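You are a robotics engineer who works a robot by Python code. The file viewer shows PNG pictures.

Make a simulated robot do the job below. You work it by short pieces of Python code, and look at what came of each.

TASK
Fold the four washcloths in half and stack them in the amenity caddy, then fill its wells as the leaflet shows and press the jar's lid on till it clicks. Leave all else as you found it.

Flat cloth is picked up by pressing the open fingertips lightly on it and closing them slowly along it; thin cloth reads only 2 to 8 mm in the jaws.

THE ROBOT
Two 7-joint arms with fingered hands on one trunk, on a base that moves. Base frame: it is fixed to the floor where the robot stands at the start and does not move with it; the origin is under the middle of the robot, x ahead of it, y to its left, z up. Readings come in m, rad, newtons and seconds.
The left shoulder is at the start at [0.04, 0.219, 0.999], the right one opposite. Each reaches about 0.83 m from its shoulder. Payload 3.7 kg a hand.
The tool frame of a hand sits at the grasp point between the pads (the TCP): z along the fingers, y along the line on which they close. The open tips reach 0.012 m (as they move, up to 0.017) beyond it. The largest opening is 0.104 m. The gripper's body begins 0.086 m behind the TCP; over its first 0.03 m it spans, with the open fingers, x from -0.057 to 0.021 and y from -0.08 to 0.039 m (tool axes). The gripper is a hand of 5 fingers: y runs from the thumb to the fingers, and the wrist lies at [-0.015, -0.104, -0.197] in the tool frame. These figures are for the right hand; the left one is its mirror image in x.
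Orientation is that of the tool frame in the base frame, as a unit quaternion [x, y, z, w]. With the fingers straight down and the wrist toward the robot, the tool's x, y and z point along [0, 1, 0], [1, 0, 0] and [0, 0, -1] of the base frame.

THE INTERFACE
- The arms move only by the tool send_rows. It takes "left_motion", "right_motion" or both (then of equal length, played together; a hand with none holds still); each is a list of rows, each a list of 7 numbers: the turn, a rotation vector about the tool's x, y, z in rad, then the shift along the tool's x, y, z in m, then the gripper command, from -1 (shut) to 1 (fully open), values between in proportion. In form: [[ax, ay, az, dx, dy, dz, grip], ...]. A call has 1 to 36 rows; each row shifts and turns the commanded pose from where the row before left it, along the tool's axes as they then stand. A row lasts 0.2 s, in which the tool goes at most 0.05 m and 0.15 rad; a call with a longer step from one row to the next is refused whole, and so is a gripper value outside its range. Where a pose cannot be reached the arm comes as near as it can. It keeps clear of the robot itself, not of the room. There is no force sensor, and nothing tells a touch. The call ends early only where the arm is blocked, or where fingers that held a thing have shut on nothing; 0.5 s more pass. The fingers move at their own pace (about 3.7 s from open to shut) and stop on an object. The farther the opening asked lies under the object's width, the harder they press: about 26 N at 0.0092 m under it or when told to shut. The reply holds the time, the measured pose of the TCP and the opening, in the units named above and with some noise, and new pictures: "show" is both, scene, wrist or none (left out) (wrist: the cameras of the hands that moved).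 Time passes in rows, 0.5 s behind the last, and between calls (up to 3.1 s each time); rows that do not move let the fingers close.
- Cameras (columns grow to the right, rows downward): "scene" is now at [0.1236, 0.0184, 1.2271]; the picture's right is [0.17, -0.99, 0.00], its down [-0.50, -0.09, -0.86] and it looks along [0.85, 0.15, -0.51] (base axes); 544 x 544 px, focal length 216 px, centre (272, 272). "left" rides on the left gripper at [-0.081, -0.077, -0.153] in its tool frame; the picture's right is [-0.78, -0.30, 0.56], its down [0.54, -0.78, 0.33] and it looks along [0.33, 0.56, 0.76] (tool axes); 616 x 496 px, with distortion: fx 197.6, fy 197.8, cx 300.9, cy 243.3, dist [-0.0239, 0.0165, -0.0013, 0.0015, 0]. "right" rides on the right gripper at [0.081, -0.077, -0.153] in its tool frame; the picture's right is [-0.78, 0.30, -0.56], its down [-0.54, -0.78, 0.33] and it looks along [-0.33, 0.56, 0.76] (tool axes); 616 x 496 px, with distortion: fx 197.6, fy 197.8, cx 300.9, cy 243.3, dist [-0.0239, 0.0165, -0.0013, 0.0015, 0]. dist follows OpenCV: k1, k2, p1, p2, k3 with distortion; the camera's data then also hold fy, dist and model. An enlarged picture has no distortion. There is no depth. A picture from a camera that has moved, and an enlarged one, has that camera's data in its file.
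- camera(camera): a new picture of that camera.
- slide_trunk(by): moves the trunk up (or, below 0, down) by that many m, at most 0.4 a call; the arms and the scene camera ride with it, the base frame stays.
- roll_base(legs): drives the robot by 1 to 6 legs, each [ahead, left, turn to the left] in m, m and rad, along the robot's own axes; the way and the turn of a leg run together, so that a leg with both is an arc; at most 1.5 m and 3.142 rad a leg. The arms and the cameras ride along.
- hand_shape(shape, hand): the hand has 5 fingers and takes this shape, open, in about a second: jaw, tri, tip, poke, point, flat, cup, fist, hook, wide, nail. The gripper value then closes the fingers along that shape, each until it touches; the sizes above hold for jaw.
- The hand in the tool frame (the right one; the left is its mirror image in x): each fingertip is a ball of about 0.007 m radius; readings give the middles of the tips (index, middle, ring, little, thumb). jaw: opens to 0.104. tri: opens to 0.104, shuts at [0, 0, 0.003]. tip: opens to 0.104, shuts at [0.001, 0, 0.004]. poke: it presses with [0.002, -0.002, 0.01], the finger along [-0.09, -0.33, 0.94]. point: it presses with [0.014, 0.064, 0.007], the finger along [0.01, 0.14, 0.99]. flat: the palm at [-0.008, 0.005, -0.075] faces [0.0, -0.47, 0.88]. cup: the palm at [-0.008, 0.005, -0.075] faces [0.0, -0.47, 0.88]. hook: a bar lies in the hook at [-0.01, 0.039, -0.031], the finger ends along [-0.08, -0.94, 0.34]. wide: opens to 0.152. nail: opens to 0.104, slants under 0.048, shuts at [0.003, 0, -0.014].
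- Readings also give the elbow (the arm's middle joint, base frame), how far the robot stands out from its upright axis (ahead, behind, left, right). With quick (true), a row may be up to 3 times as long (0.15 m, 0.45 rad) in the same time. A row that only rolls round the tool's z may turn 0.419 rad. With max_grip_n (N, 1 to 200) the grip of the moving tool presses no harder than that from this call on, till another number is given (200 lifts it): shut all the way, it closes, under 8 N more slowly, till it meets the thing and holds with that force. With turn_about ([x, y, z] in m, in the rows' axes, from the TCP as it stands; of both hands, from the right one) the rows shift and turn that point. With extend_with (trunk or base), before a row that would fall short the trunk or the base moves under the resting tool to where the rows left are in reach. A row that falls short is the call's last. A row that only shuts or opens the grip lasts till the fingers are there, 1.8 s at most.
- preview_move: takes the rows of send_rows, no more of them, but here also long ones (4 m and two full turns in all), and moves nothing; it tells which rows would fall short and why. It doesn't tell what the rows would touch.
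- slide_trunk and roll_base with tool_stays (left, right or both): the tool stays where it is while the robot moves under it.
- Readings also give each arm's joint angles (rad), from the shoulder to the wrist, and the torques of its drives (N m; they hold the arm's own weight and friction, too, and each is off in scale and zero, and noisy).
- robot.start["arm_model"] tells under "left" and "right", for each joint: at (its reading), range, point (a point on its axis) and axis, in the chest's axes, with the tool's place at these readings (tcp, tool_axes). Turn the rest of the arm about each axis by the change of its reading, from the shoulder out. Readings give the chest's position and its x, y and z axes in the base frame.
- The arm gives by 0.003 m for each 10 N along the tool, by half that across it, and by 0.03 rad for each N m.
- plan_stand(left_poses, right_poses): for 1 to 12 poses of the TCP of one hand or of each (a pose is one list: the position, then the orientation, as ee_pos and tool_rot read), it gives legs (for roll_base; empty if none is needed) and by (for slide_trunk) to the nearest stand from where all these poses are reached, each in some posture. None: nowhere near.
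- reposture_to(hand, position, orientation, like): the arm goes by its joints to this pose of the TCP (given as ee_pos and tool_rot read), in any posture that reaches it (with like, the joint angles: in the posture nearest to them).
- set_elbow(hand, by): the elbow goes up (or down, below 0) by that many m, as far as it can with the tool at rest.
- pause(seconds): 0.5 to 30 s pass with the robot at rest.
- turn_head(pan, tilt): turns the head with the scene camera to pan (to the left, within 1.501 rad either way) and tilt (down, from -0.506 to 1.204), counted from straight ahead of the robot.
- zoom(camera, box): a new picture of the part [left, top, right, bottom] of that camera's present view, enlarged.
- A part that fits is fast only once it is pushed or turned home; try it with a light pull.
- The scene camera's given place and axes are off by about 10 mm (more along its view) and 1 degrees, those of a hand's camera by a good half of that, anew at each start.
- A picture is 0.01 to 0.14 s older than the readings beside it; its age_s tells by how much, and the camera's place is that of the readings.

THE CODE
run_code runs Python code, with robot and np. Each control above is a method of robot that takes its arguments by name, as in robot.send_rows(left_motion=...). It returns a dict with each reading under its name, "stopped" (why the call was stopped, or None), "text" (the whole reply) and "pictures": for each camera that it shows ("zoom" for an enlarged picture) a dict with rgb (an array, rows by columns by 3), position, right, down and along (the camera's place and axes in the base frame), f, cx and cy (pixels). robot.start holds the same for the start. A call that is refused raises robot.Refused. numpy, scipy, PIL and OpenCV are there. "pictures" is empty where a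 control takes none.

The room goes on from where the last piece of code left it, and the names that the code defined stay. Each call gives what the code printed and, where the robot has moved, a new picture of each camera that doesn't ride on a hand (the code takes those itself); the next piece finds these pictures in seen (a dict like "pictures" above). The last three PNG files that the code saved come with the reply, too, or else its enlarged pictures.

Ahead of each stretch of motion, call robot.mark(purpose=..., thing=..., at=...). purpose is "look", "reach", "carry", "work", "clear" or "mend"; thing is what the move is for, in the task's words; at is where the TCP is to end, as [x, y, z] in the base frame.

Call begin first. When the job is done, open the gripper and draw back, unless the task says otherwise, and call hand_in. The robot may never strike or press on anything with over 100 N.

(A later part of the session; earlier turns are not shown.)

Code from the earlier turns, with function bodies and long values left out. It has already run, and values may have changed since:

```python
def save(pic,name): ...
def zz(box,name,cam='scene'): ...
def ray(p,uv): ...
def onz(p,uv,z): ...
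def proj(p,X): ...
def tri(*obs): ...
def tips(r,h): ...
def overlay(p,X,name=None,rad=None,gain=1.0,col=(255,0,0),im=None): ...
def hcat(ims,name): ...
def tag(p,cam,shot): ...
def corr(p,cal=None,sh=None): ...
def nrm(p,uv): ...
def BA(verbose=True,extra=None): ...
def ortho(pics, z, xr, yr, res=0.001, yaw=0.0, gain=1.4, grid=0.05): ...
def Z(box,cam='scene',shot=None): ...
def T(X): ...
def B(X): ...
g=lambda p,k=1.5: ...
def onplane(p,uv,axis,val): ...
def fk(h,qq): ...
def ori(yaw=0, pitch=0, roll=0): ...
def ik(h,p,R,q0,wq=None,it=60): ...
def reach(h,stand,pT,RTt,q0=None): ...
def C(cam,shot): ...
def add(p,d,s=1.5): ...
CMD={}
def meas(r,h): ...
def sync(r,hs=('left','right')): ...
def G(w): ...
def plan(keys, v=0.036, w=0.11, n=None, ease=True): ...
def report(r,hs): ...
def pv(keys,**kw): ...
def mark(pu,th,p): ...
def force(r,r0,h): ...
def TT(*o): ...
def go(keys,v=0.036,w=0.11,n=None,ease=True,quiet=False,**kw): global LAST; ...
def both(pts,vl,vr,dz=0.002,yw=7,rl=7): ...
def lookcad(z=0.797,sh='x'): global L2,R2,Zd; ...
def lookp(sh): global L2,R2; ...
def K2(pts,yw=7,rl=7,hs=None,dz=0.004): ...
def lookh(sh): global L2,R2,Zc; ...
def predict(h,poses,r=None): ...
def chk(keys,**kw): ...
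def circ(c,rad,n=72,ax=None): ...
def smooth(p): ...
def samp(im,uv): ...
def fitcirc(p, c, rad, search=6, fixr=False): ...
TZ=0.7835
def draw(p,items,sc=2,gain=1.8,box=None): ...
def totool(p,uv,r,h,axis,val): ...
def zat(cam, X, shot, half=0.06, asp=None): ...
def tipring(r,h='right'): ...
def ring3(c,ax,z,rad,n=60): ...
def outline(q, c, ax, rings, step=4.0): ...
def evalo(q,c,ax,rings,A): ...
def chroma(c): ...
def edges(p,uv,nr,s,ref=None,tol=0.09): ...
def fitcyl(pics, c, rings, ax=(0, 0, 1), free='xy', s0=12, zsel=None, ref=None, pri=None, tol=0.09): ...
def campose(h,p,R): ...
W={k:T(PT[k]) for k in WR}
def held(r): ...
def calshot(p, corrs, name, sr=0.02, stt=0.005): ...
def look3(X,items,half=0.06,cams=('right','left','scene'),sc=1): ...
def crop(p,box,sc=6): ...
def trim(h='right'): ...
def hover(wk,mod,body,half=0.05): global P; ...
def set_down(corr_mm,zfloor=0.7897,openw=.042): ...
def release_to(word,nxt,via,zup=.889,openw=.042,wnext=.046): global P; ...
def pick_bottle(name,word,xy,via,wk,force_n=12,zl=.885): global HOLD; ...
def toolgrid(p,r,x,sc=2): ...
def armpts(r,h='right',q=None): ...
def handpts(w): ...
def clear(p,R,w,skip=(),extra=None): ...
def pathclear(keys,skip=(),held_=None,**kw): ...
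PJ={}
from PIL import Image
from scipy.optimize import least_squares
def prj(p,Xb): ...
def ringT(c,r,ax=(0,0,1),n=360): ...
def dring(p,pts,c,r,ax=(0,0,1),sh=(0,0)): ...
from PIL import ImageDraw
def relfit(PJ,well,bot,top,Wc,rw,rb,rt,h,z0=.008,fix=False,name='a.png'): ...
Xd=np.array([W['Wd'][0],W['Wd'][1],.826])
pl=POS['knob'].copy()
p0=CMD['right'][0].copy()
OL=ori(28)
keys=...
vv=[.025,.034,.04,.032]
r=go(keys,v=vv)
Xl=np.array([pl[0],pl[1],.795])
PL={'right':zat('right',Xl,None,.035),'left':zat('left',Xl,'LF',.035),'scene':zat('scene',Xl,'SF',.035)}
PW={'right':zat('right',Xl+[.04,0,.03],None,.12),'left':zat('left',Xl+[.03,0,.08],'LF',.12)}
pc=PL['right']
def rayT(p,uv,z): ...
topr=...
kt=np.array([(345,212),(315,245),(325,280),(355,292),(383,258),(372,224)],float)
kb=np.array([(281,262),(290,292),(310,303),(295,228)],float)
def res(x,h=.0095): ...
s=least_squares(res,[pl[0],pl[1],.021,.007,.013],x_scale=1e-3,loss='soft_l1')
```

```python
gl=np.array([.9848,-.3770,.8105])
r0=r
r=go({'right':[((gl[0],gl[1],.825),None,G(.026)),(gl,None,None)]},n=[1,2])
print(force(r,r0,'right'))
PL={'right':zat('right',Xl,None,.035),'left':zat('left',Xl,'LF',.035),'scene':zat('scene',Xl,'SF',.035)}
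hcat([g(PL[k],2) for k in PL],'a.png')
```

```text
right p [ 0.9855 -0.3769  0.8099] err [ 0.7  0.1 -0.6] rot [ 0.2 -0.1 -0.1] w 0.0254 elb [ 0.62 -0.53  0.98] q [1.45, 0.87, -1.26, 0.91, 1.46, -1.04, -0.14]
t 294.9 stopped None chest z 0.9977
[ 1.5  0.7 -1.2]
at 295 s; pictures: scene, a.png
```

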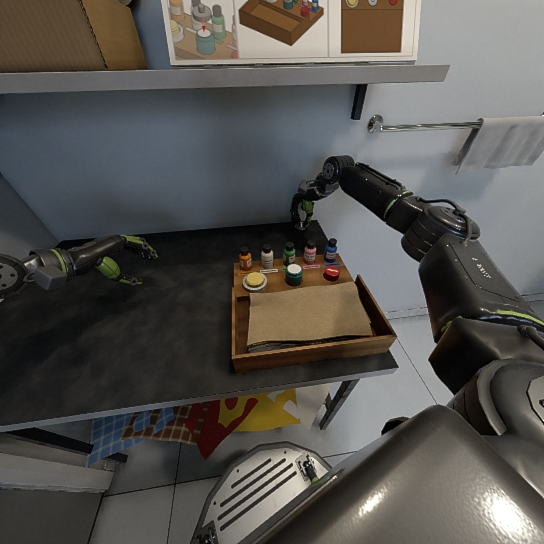

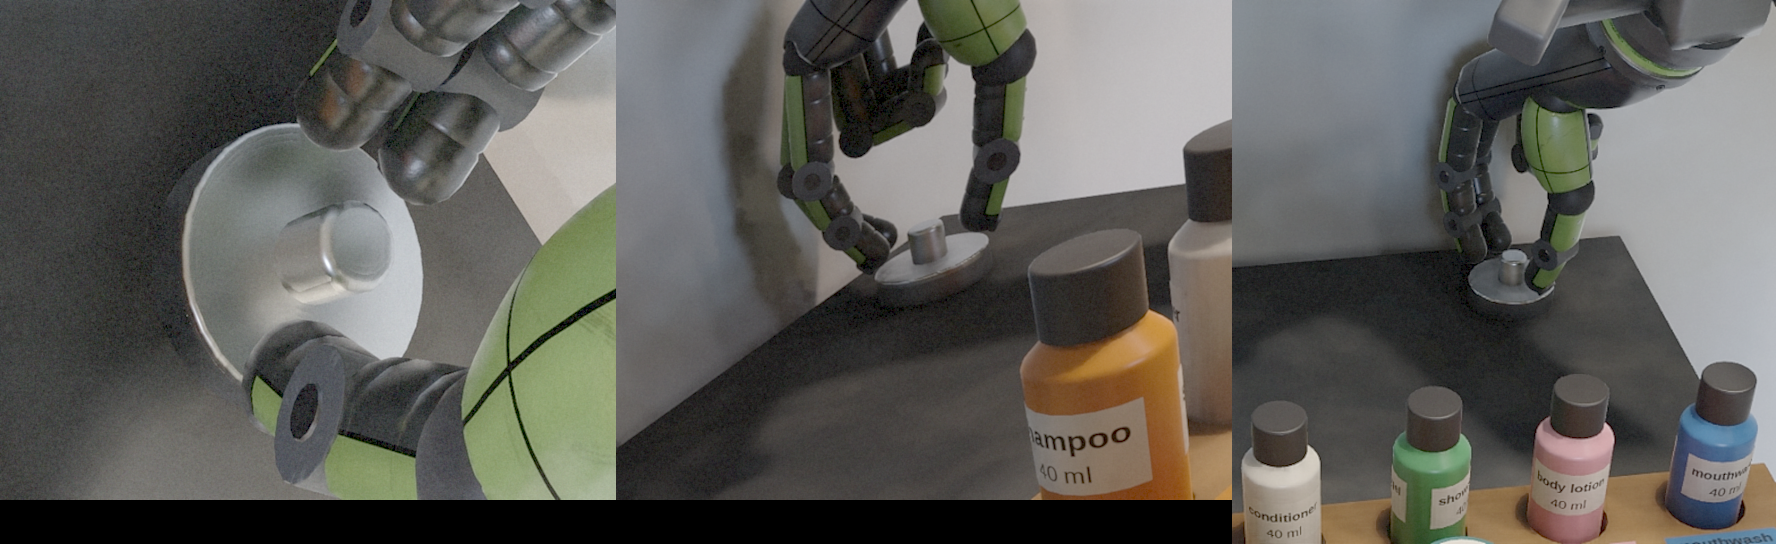

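```python
pc2=PL['right']
top2=np.array([(285,124),(240,136),(202,175),(183,250),(190,315),(215,360),(410,345),(423,290),(412,220)],float)
kt2=np.array([(350,202),(321,240),(332,280),(362,293),(392,255),(380,214)],float)
kb2=np.array([(280,255),(288,290),(312,305),(295,220)],float)
def res(x):
    c=x[:3];return np.r_[dring(pc,topr,c,x[3]),dring(pc,kb,c,x[4]),dring(pc,kt,c+[0,0,x[5]],x[4]),dring(pc2,top2,c,x[3]),dring(pc2,kb2,c,x[4]),dring(pc2,kt2,c+[0,0,x[5]],x[4])]
s=least_squares(res,[.986,-.378,.793,.023,.007,.013],x_scale=1e-3,loss='soft_l1')
print(s.x,np.round(res(s.x),1))
ft=np.array(r['right_fingertips']);print([np.round(T(f),4) for f in ft])
for k in PL: print(k,np.round(prj(PL[k],ft[[0,1,4]])))
lidL=np.array([(260,277),(373,243),(300,282),(345,264),(345,233),(280,256)],float)
lidS=np.array([(236,283),(323,283),(280,304),(280,261),(250,298),(310,298)],float)
def res2(x): return np.r_[dring(PL['left'],lidL,x[:3],x[3]),dring(PL['scene'],lidS,x[:3],x[3])]
s2=least_squares(res2,[.987,-.377,.793,.022],x_scale=1e-3);print(s2.x,np.round(res2(s2.x),1))
print('thumb tip',TT((PL['left'],(366,214)),(PL['scene'],(308,278))))
```

```text
[ 0.9828 -0.377   0.7988  0.0225  0.0068  0.0134] [-0.8  1.8  0.5 -1.9  2.   2.5 -0.5 -2.7 -0.4  2.8 -0.2 -3.3 -0.7  0.   2.2  0.1 -0.2  1.4  0.6  0.3  0.9 -0.5  0.7 -0.5 -2.8  1.3  1.2 -0.4 -0.5
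 -0.4 -7.7 -3.7 -0.4  0.8 -0.7 -2.8  1.5  1.1 -1.2  1.3]
[array([0.0136, 0.0177, 0.0041]), array([-0.0043,  0.0217,  0.0041]), array([-0.0258, -0.0012, -0.0553]), array([-0.0381,  0.0003, -0.0618]), array([-0.0057, -0.0202,  0.0026])]
right [[ -9793.   3200.]
 [-10758.   3507.]
 [-10451.   3777.]]
left [[ 41012.  48034.]
 [144491. 166635.]
 [ 59243.  64306.]]
scene [[-351. 3496.]
 [-365. 3600.]
 [-251. 3570.]]
[ 1.0143 -0.4141  0.7672  0.0247] [ -5.6   9.7   5.    5.9  -3.5  -6.1  11.7   2.9 -18.5  14.7  -6.8 -16.6]
thumb tip (array([ 0.9671, -0.3867,  0.8045]), [0.0001, 0.0001])
at 295 s; pictures: none, as the robot has not moved
```

```python
print('knob top',TT((PL['left'],(310,225)),(PL['scene'],(281,256))))
print('lid centre',TT((PL['left'],(316,258)),(PL['scene'],(280,283))))
print('index',TT((PL['left'],(256,255)),(PL['scene'],(242,247))))
print('middle',TT((PL['left'],(266,231)),(PL['scene'],(266,238))))
Rm=OL.as_matrix();pT=T(r['right_ee_pos']);print([np.round(pT+Rm@f,4) for f in ft[[0,1,4]]])
hcat([g(zat('left',Xl+[0,0,.005],'LF',.02),2.5).crop((200,150,450,350)).resize((750,600),Image.LANCZOS),g(zat('scene',Xl,'SF',.02),2.5).crop((180,180,380,340)).resize((750,600),Image.LANCZOS)],'a.png')
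```

```text
knob top (array([ 0.9862, -0.377 ,  0.8067]), [0.0, 0.0])
lid centre (array([ 0.9864, -0.3776,  0.7915]), [0.0008, 0.0008])
index (array([ 1.0016, -0.3602,  0.8038]), [0.0007, 0.0007])
middle (array([ 1.0049, -0.3732,  0.8075]), [0.0006, 0.0006])
[array([ 0.9992, -0.3592,  0.8058]), array([ 1.0076, -0.3756,  0.8058]), array([ 0.9674, -0.3876,  0.8073])]
at 295 s; pictures: a.png
```

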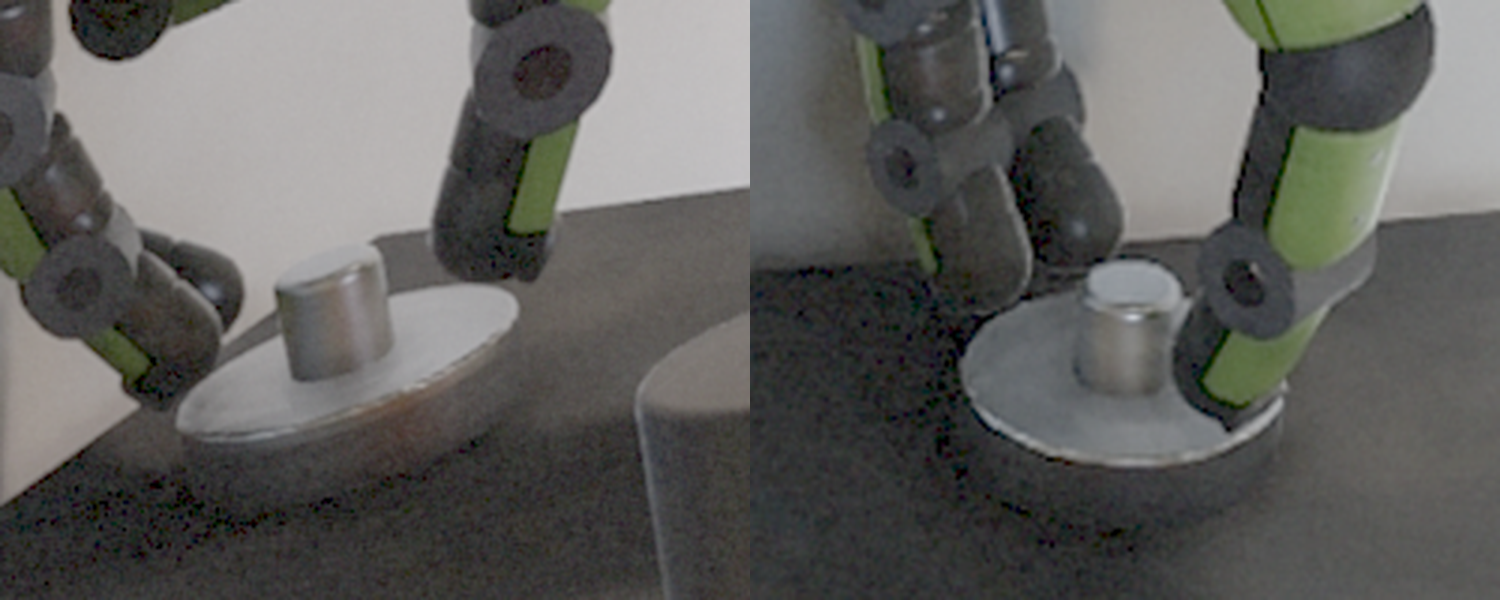

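```python
r0=r
r=go({'right':[((gl[0],gl[1],.8062),None,None)]},n=[1])
print(force(r,r0,'right'))
r=go({'right':[(None,None,-1)]},n=[1],max_grip_n=16)
print(force(r,r0,'right'),np.round(r['right_fingertips'],4))
def lidpics(X,name='a.png'):
    global PL
    PL={'right':zat('right',X,None,.035),'left':zat('left',X,'LF',.035),'scene':zat('scene',X,'SF',.035)}
    hcat([g(PL[k],2) for k in PL],name)
lidpics(Xl)
```

```text
right p [ 0.9853 -0.377   0.8061] err [ 0.5  0.  -0.1] rot [ 0.2 -0.1 -0.1] w 0.0251 elb [ 0.62 -0.53  0.98] q [1.44, 0.87, -1.26, 0.91, 1.46, -1.04, -0.14]
t 295.5 stopped None chest z 0.9977
[-2.6 -1.2  2. ]
right p [ 0.9855 -0.3771  0.806 ] err [ 0.7 -0.1 -0.2] rot [ 0.1 -0.2 -0.1] w 0.0106 elb [ 0.62 -0.53  0.98] q [1.44, 0.87, -1.26, 0.91, 1.46, -1.03, -0.14]
t 297.2 stopped None chest z 0.9977
[ 0.7 -0.9  1. ] [[ 0.0074  0.0097  0.002 ]
 [-0.0069  0.0087  0.0038]
 [-0.0243 -0.0074 -0.0612]
 [-0.0364 -0.0069 -0.0671]
 [ 0.0027 -0.0106  0.0015]]
at 297 s; pictures: scene, a.png
```

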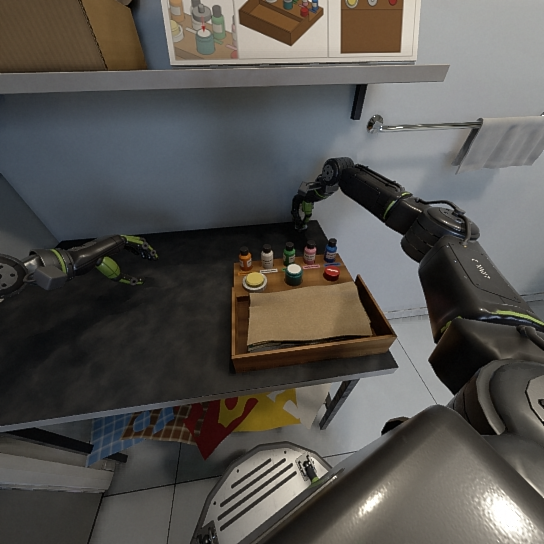

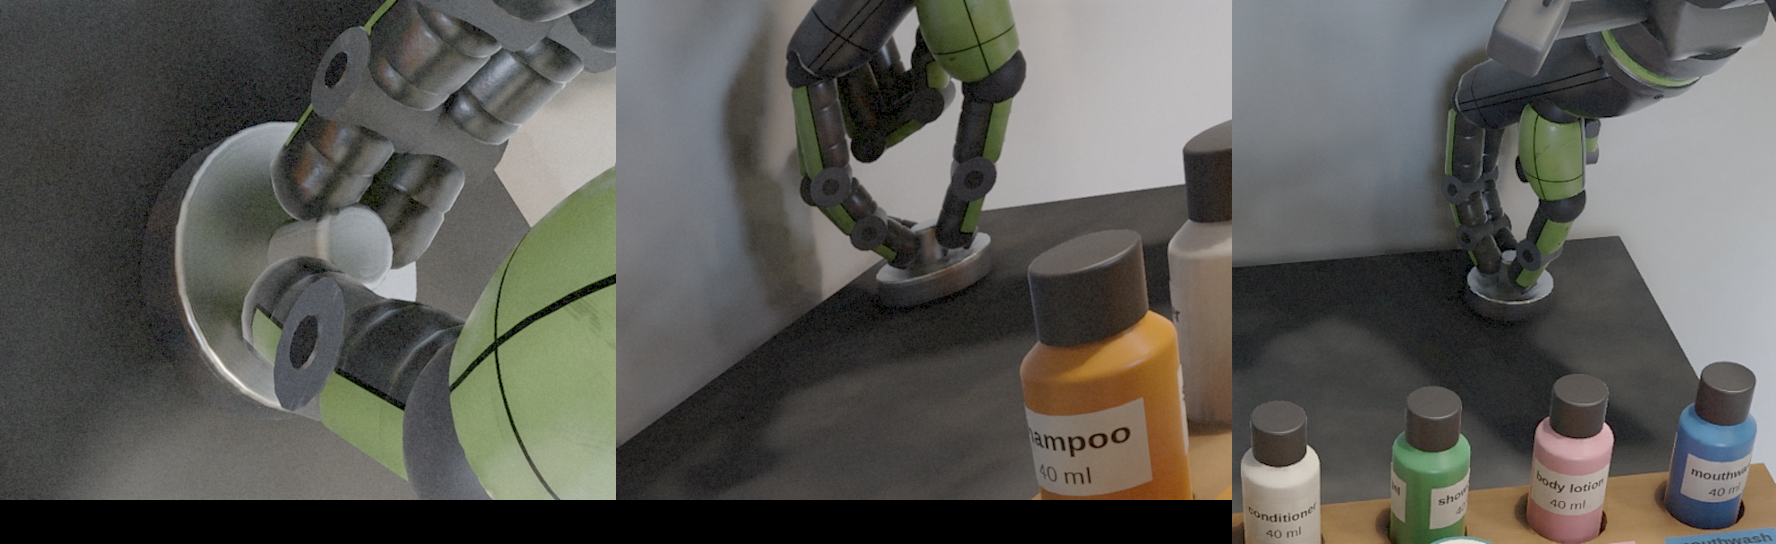

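```python
HOLD=np.array([0,0,TZ-.806])
tl=W['Wj']+[.0015,.001,0]
OP=ori(50)
keys={'right':[((.98,-.376,.835),None,None),((.93,-.355,.895),ori(32),None),((.83,-.315,.917),ori(42),None),((.745,-.294,.917),OP,None),((tl[0],tl[1],.9),None,None),((tl[0],tl[1],.876),None,None)]}
vv=[.015,.034,.04,.036,.022,.013]
pv(keys,v=vv); chk(keys,v=vv); pathclear(keys,skip=['lid','jar'],held_=(HOLD[2],.0225,.01),v=vv)
```

```text
15 rows: every row is in reach
right fingertips at the last pose, as now bent (base frame): [[0.758, -0.108, 0.873], [0.772, -0.114, 0.871], [0.78, -0.137, 0.936], [0.79, -0.142, 0.942], [0.754, -0.128, 0.873]]
right handle 0.972 table 0.195 maxv -0.526 ikerr 0.0000 end elbow [ 0.53 -0.64  1.  ] margins [1.37 1.25 1.3  0.38 1.27 0.7  2.68]
clear (9, 'back') at 0.0 of 15 end (25, 'w3') shelf 0.021
at 297 s; pictures: scene
```

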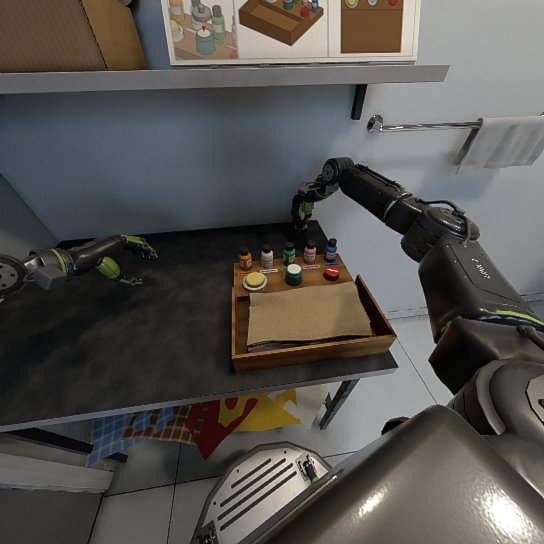

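```python
Xj=np.array([W['Wj'][0],W['Wj'][1],.845])
J0={'left':zat('left',Xj,'LF',.04),'scene':zat('scene',Xj,'SF',.04)}
hcat([g(J0[k],1.5) for k in J0],'b.png')
mark('carry',"jar's lid",(tl[0],tl[1],.862))
r=go(keys,v=vv)
PJ={'right':zat('right',Xj,None,.04),'left':zat('left',Xj,'LF',.04),'scene':zat('scene',Xj,'SF',.04)}
hcat([g(PJ[k],1.8) for k in PJ],'a.png')
print(np.round(r['right_fingertips'],4))
```

```text
right p [ 0.7136 -0.2914  0.8751] err [ 0.2  0.  -0.9] rot [0.1 0.1 0.2] w 0.0023 elb [ 0.53 -0.63  1.  ] q [1.51, 1.32, -1.23, 2.13, 1.52, -1.19, 0.31]
t 300.7 stopped None chest z 1.0003
[[ 0.0097  0.0126  0.0043]
 [-0.0084 -0.0024  0.0008]
 [-0.0256 -0.0041 -0.0661]
 [-0.0369 -0.0057 -0.0707]
 [ 0.0008 -0.0085  0.0019]]
at 301 s; pictures: scene, b.png, a.png
```

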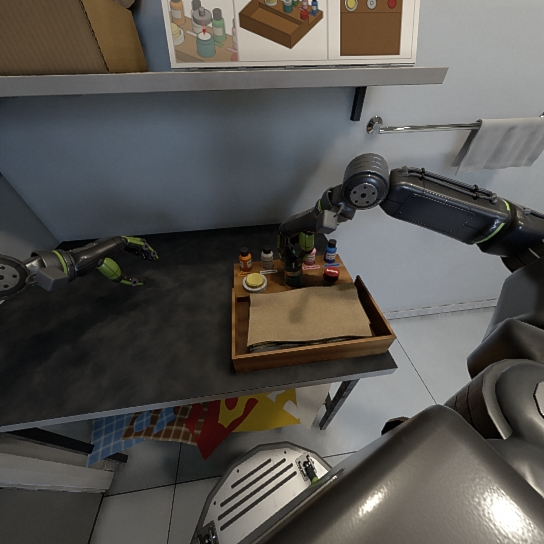

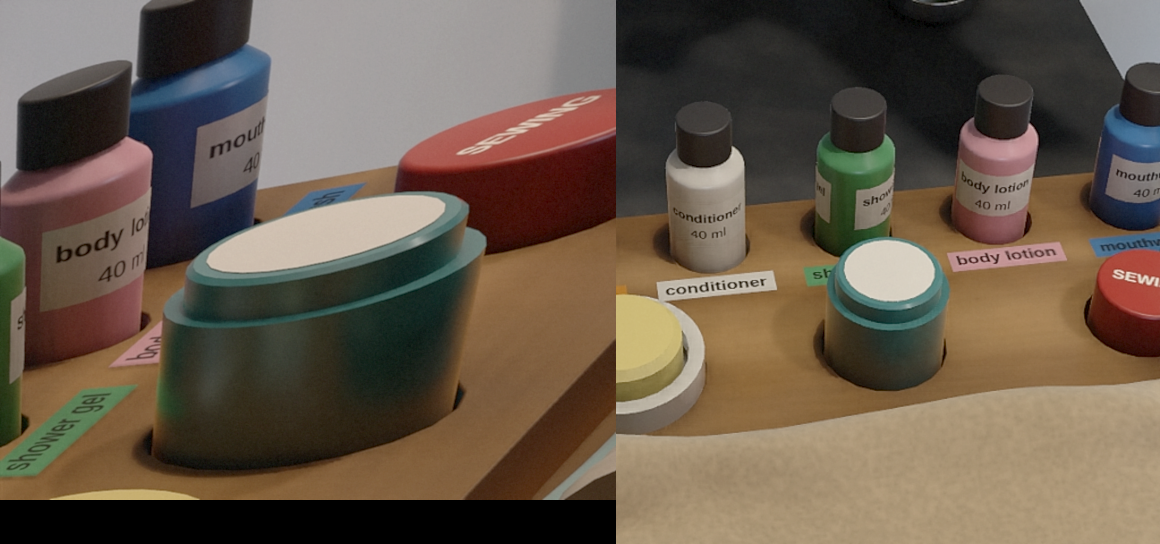

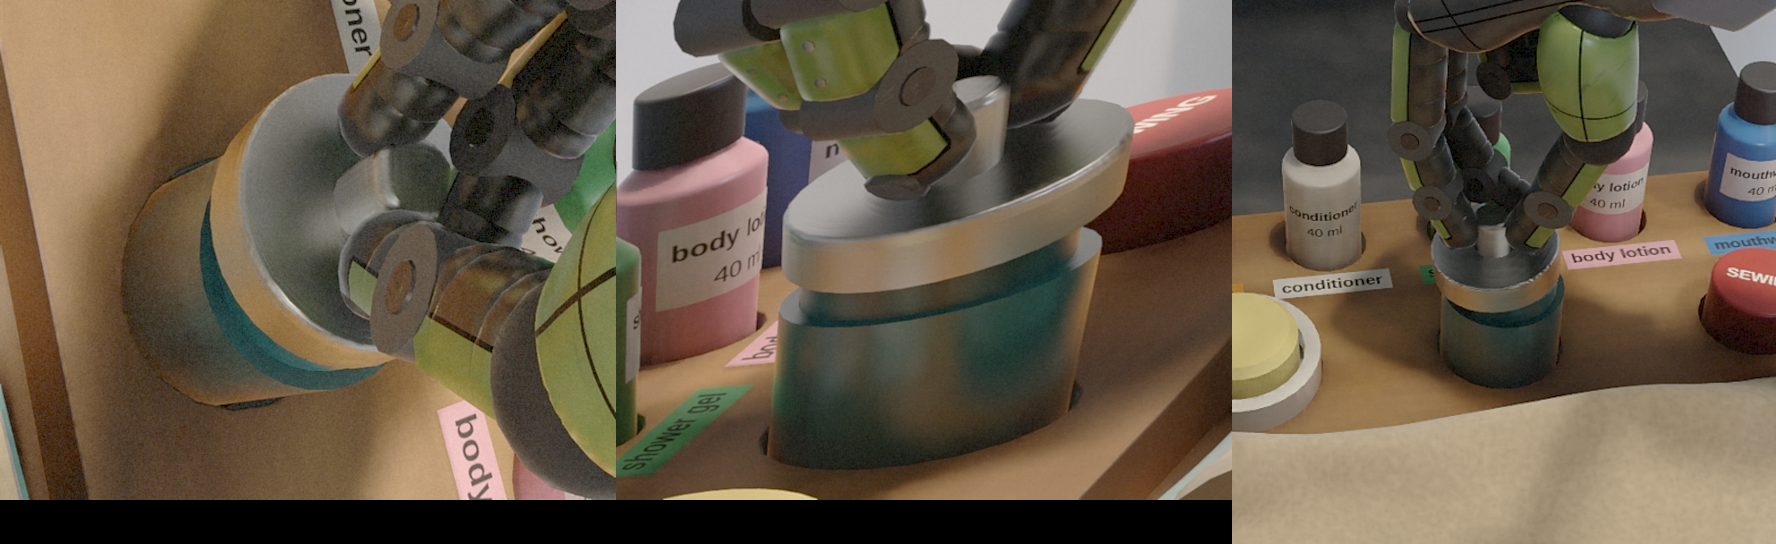

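```python
PJ={'right':zat('right',Xj+[0,0,.003],None,.03),'left':zat('left',Xj+[0,0,.003],'LF',.03),'scene':zat('scene',Xj+[0,0,.003],'SF',.03)}
def grid(im,box,sc,step=20):
    im=im.crop(box).resize(((box[2]-box[0])*sc,(box[3]-box[1])*sc),Image.LANCZOS).convert('RGB');d=ImageDraw.Draw(im)
    for x in range(-(-box[0]//step)*step,box[2],step):
        d.text(((x-box[0])*sc-8,0),str(x),fill='yellow')
        for y in range(-(-box[1]//step)*step,box[3],step):
            X_,Y_=(x-box[0]+.5)*sc,(y-box[1]+.5)*sc
            d.ellipse([X_-1,Y_-1,X_+1,Y_+1],fill='yellow')
    for y in range(-(-box[1]//step)*step,box[3],step): d.text((0,(y-box[1])*sc-4),str(y),fill='yellow')
    return im
grid(g(PJ['right'],1.8),(40,0,500,500),2).save('a.png')
grid(g(PJ['left'],1.8),(130,80,550,490),3).save('b.png')
grid(g(PJ['scene'],1.8),(180,200,360,410),5,10).save('c.png')
```

```text
at 301 s; pictures: a.png, b.png, c.png
```

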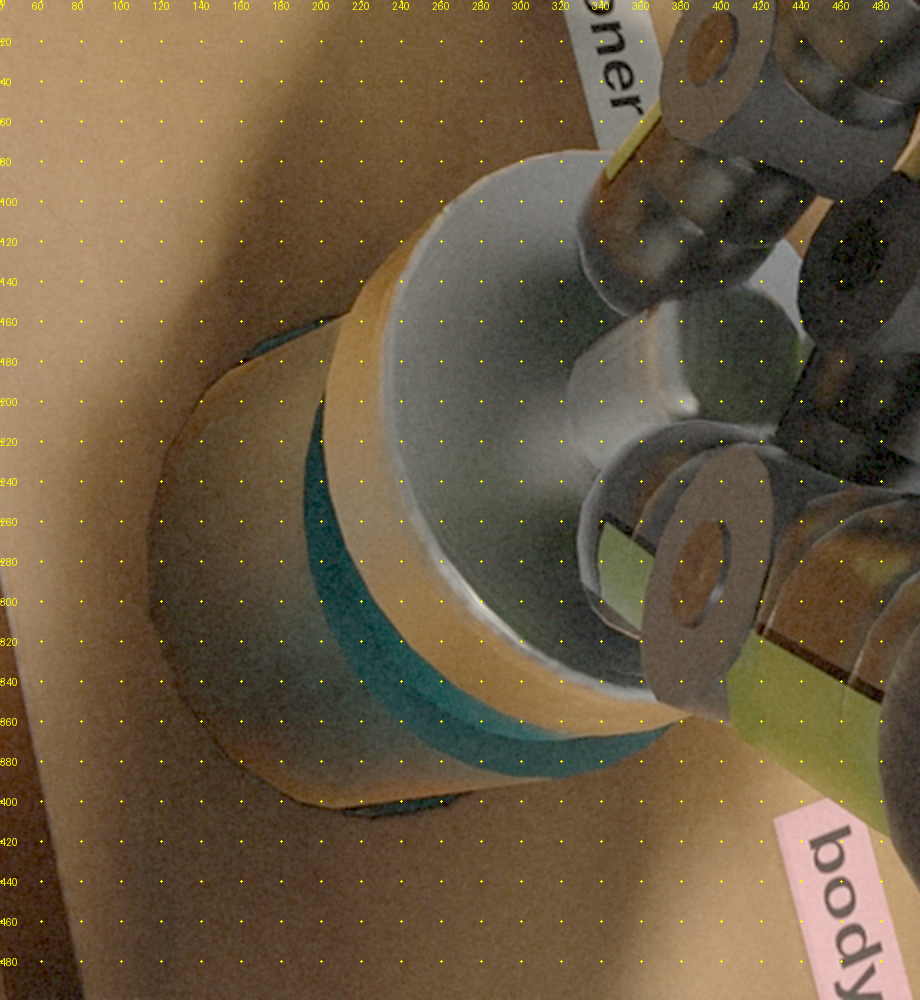

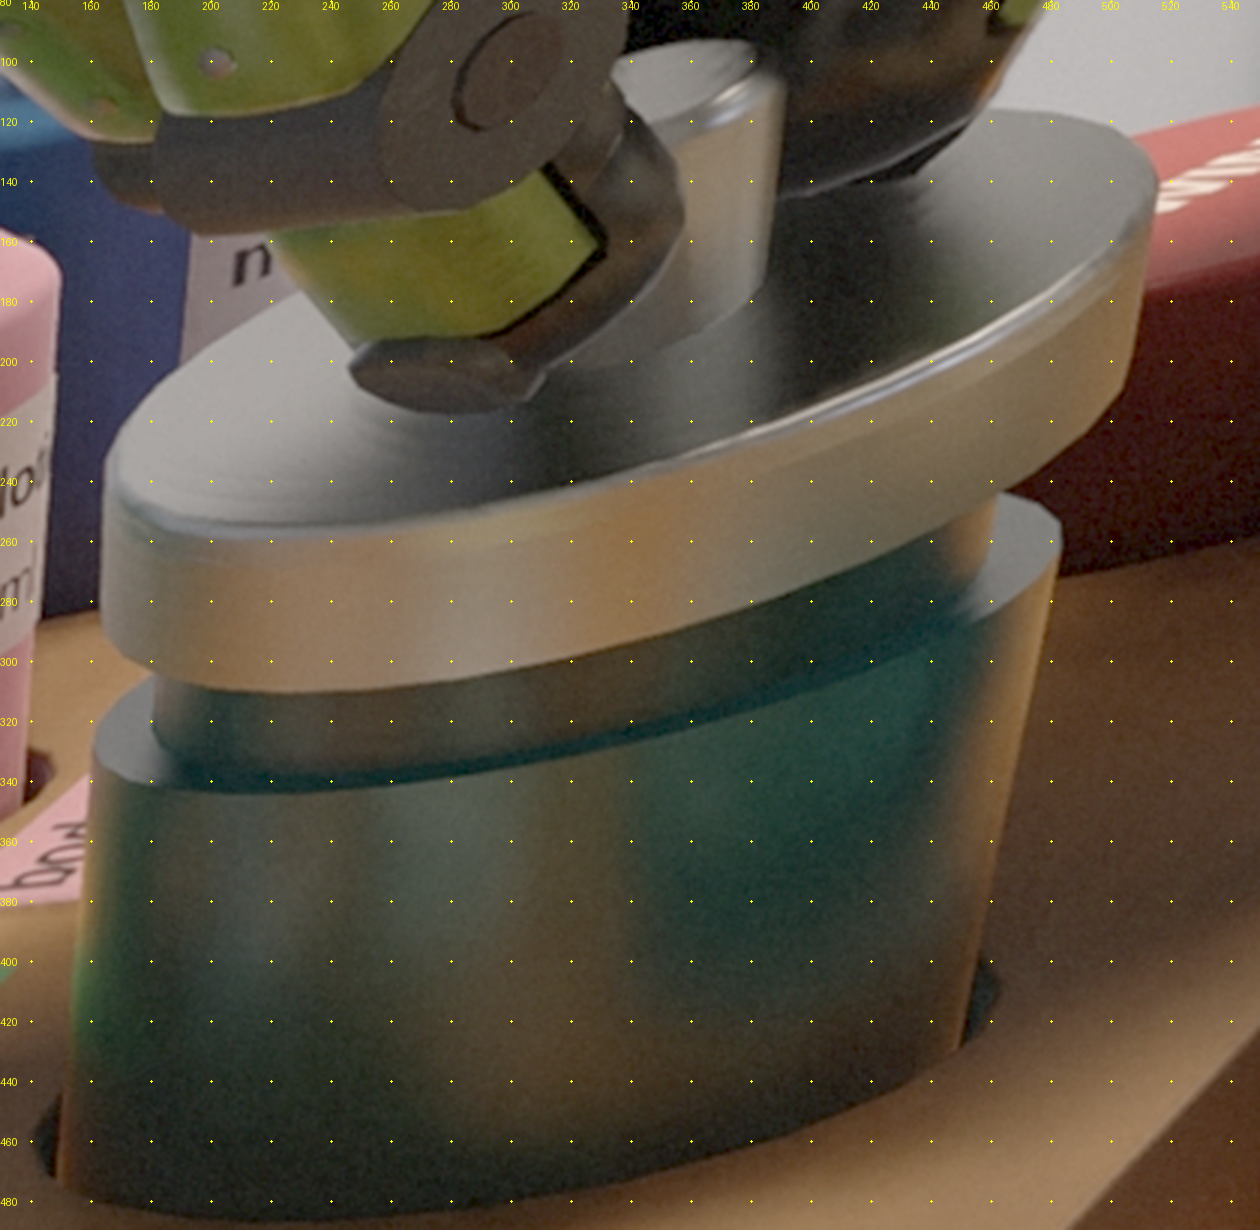

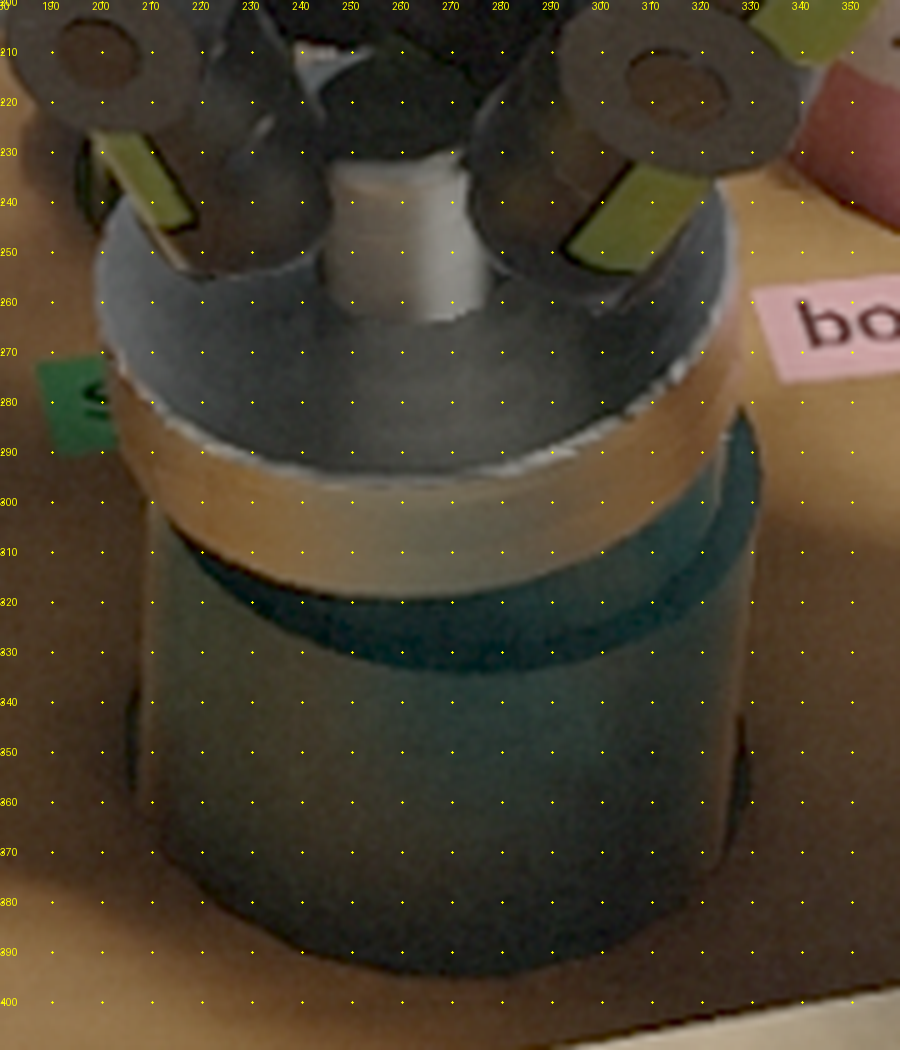

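```python
h5=lambda L:[(a-.3,b-.3) for a,b in L]
well={'right':h5([(191.5,250),(200,205),(197.5,295),(215,335),(255,372.5),(310,389),(350,381),(375,364)]),
'left':h5([(161,330),(180,341),(223.3,345),(296.7,336.7),(380,317.3),(453.3,287.3),(484,261.7),(473.3,247.3),(180,305.7)]),
'scene':h5([(332.6,296),(328,312),(310,327),(276,335),(244,329),(224,318),(329,282)])}
bot={'right':h5([(202,205),(212.5,160),(205,255),(225,305),(265,345),(325,369),(370,364)]),
'left':h5([(163.7,288.3),(180,303.3),(230,310.7),(313.3,300.7),(396.7,276.7),(463.3,243.3),(503.3,211.7)]),
'scene':h5([(204,288),(216,307),(240,318),(260,320),(290,315.4),(316,299),(328.4,280)])}
top={'right':h5([(230,190),(242.5,135),(275,95),(325,75),(240,255),(280,310),(335,345),(365,351)]),
'left':h5([(165,236.7),(180,256),(230,260.3),(313.3,249),(396.7,224),(480,184),(516,145),(483.3,117.7),(196.7,196.7)]),
'scene':h5([(199,256),(206,277),(228,293),(260,298),(292,292.4),(318,275),(328,252)])}
SH=np.array([W['Wj'][0],W['Wj'][1],.8375])
x=relfit(PJ,well,bot,top,SH,.022,.0228,.0228,.0095,z0=.009)
```

```text
off mm [-1.4  3.4 11.4] tilt [-0.019  0.13 ] rb rt h rw [0.0232 0.0227 0.0101 0.0223] sh [ 18.    0.1  20.6  22.3  45.3 -17.4] rms 1.37
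at 301 s; pictures: a.png
```

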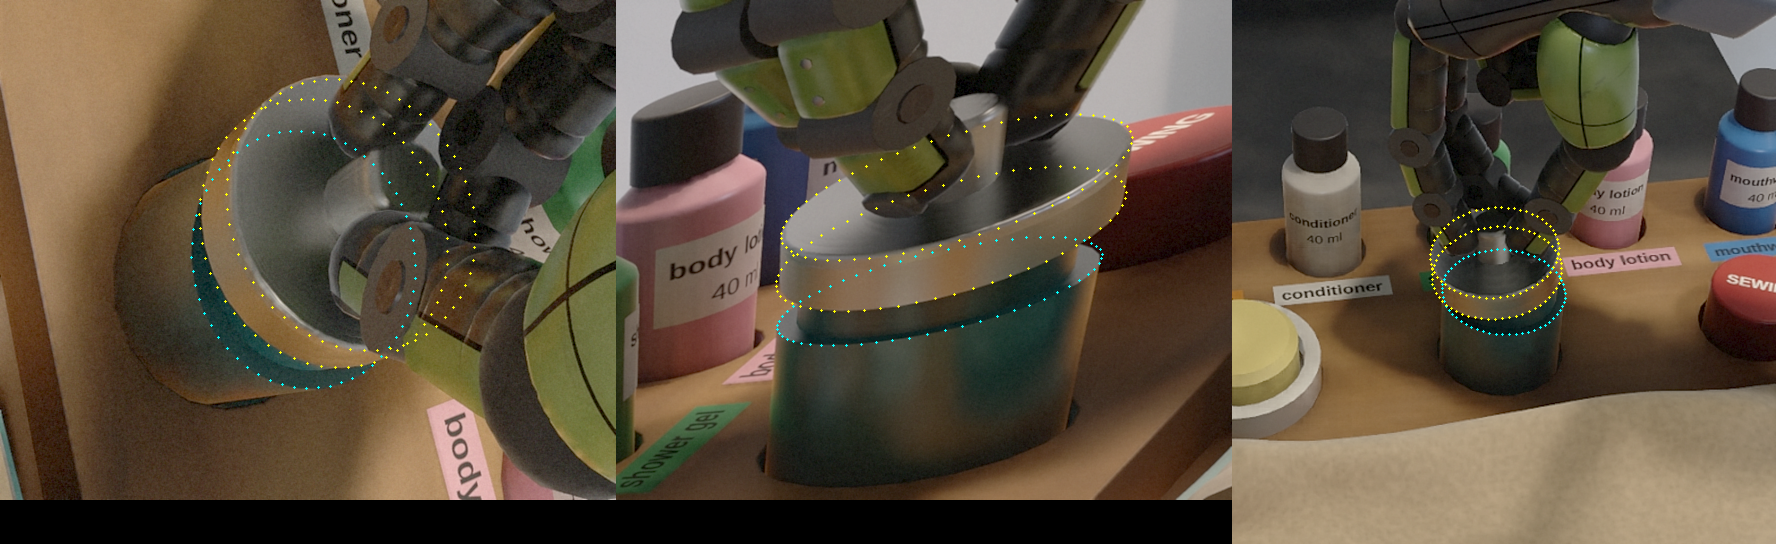

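```python
from scipy.spatial.transform import Rotation as Rot_
def level_to(x,SH,dz,d=np.array([-.003,.002,-.023]),gain=1.):
    dR=Rot_.from_rotvec(np.array([x[4],-x[3],0])*gain)
    p,R=CMD['right'][0].copy(),CMD['right'][1]
    return p+(SH+[0,0,dz]-x[:3])+(d-dR.apply(d)),dR*R
pn,Rn=level_to(x,SH,.0108)
print(pn,CMD['right'][0],clear(pn-[0,0,.015],Rn,.01,['lid','jar']))
mark('carry',"jar's lid",pn-[0,0,.011])
r=go({'right':[(pn,Rn,None)]},n=[3])
def jarpics():
    global PJ
    PJ={'right':zat('right',Xj+[0,0,.003],None,.03),'left':zat('left',Xj+[0,0,.003],'LF',.03),'scene':zat('scene',Xj+[0,0,.003],'SF',.03)}
    grid(g(PJ['right'],1.8),(40,0,500,500),2).save('a.png')
    grid(g(PJ['left'],1.8),(130,80,550,490),3).save('b.png')
    grid(g(PJ['scene'],1.8),(180,200,360,410),5,10).save('c.png')
jarpics();print(np.round(r['right_fingertips'],4))
```

```text
[ 0.7152 -0.2978  0.8749] [ 0.7134 -0.2914  0.876 ] (18, 'w3')
right p [ 0.716  -0.2978  0.8746] err [ 0.8 -0.  -0.3] rot [ 0.1 -0.3 -0.2] w 0.0026 elb [ 0.5  -0.65  1.  ] q [1.45, 1.42, -1.23, 2.12, 1.61, -1.03, 0.23]
t 301.8 stopped None chest z 1.0003
[[ 0.0077  0.012   0.0041]
 [-0.0088 -0.0033 -0.0005]
 [-0.0256 -0.0041 -0.0661]
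 [-0.0369 -0.0057 -0.0707]
 [ 0.0001 -0.0088  0.0019]]
at 302 s; pictures: scene, a.png, b.png, c.png
```

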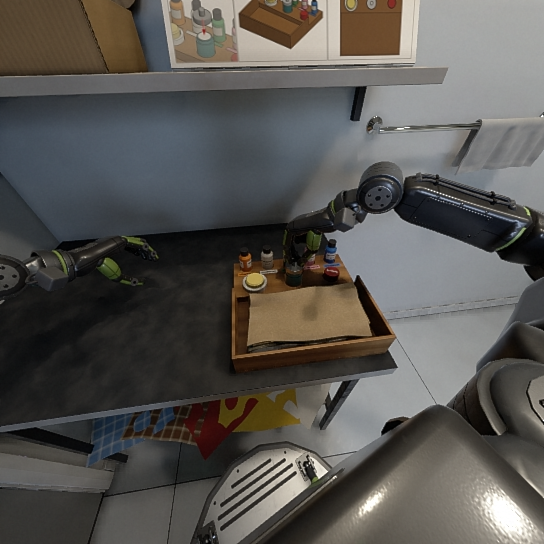

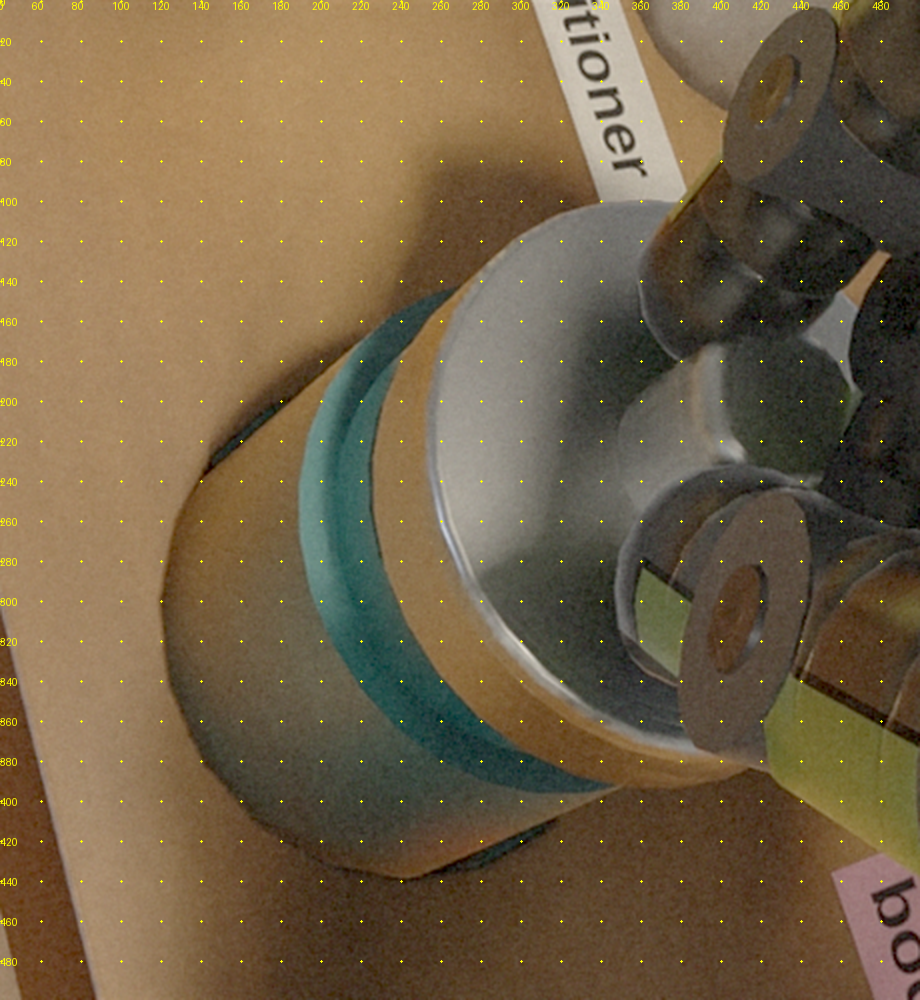

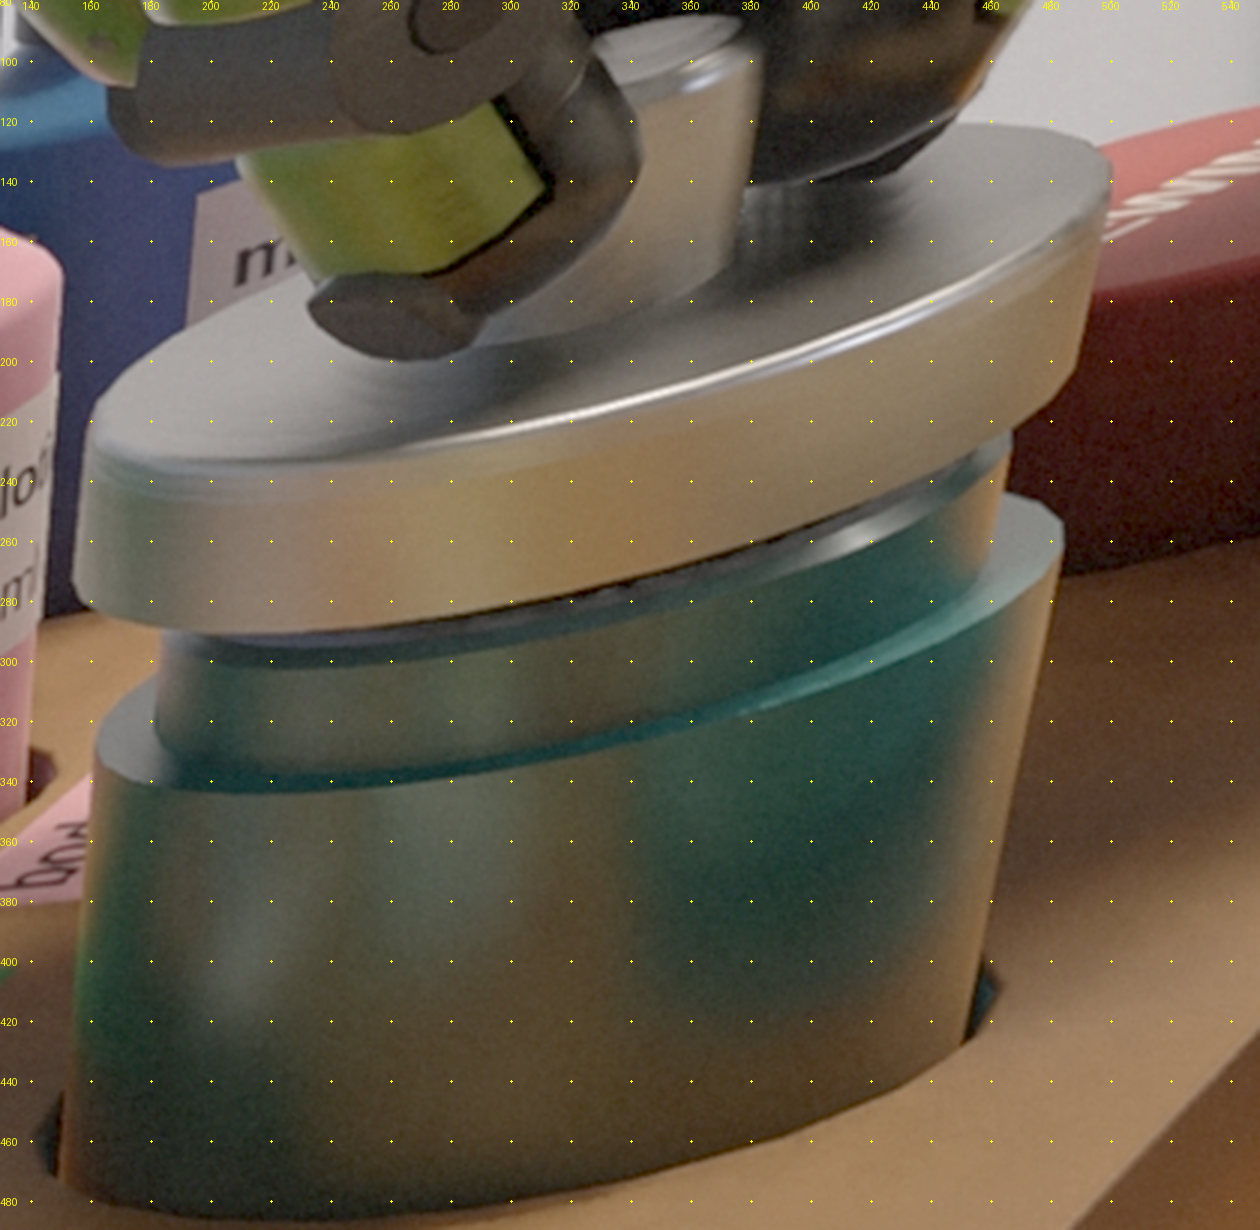

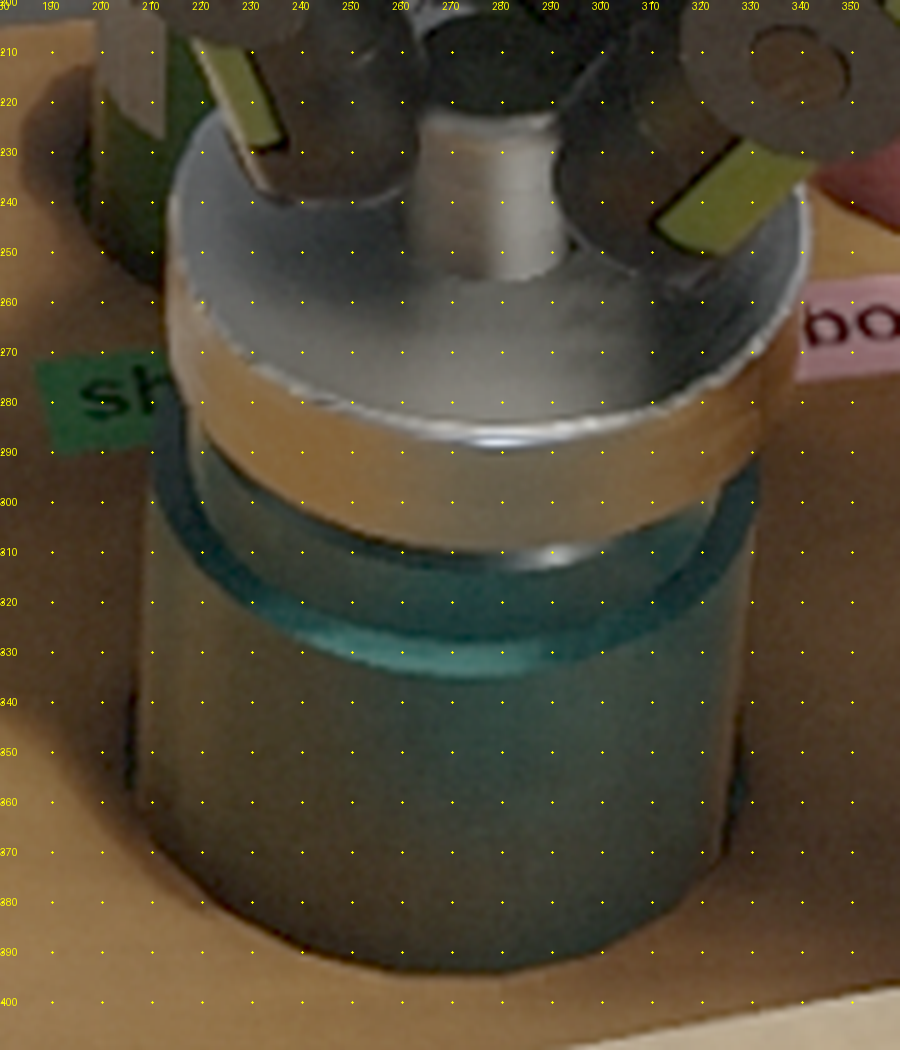

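```python
CV={'right':(40,0,2),'left':(130,80,3),'scene':(180,200,5)}
def cv(D): return {k:[(CV[k][0]+a/CV[k][2]-.5,CV[k][1]+b/CV[k][2]-.5) for a,b in L] for k,L in D.items()}
well=cv({'right':[(298,500),(315,410),(360,340),(440,292),(312,600),(360,690),(450,765),(560,795),(610,788)],
'left':[(96,750),(150,783),(280,795),(500,770),(750,712),(970,622),(1065,545),(1030,502),(150,680)],
'scene':[(762,480),(738,560),(650,635),(470,678),(320,648),(210,580),(155,490),(157,400)]})
bot=cv({'right':[(372,490),(385,390),(420,330),(385,570),(440,670),(530,750),(650,788),(730,775)],
'left':[(74,580),(130,618),(280,634),(520,609),(800,528),(1000,432),(1075,372)],
'scene':[(175,370),(210,450),(320,522),(470,553),(620,535),(740,465),(797,370)]})
top=cv({'right':[(425,430),(440,340),(490,255),(560,212),(650,198),(440,530),(500,645),(600,725),(700,755)],
'left':[(88,425),(140,466),(280,470),(520,432),(800,357),(1030,255),(1112,175),(1050,128),(170,335)],
'scene':[(168,220),(200,310),(300,400),(490,448),(660,420),(770,335),(813,230)]})
x=relfit(PJ,well,bot,top,SH,.022,.0228,.0228,.0095,z0=.011)
```

```text
off mm [ 2.6 -1.8 10.8] tilt [-0.031  0.012] rb rt h rw [0.0231 0.0229 0.0105 0.0225] sh [ 18.5  -5.   21.   22.1  44.6 -17.4] rms 1.38
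at 302 s; pictures: a.png
```

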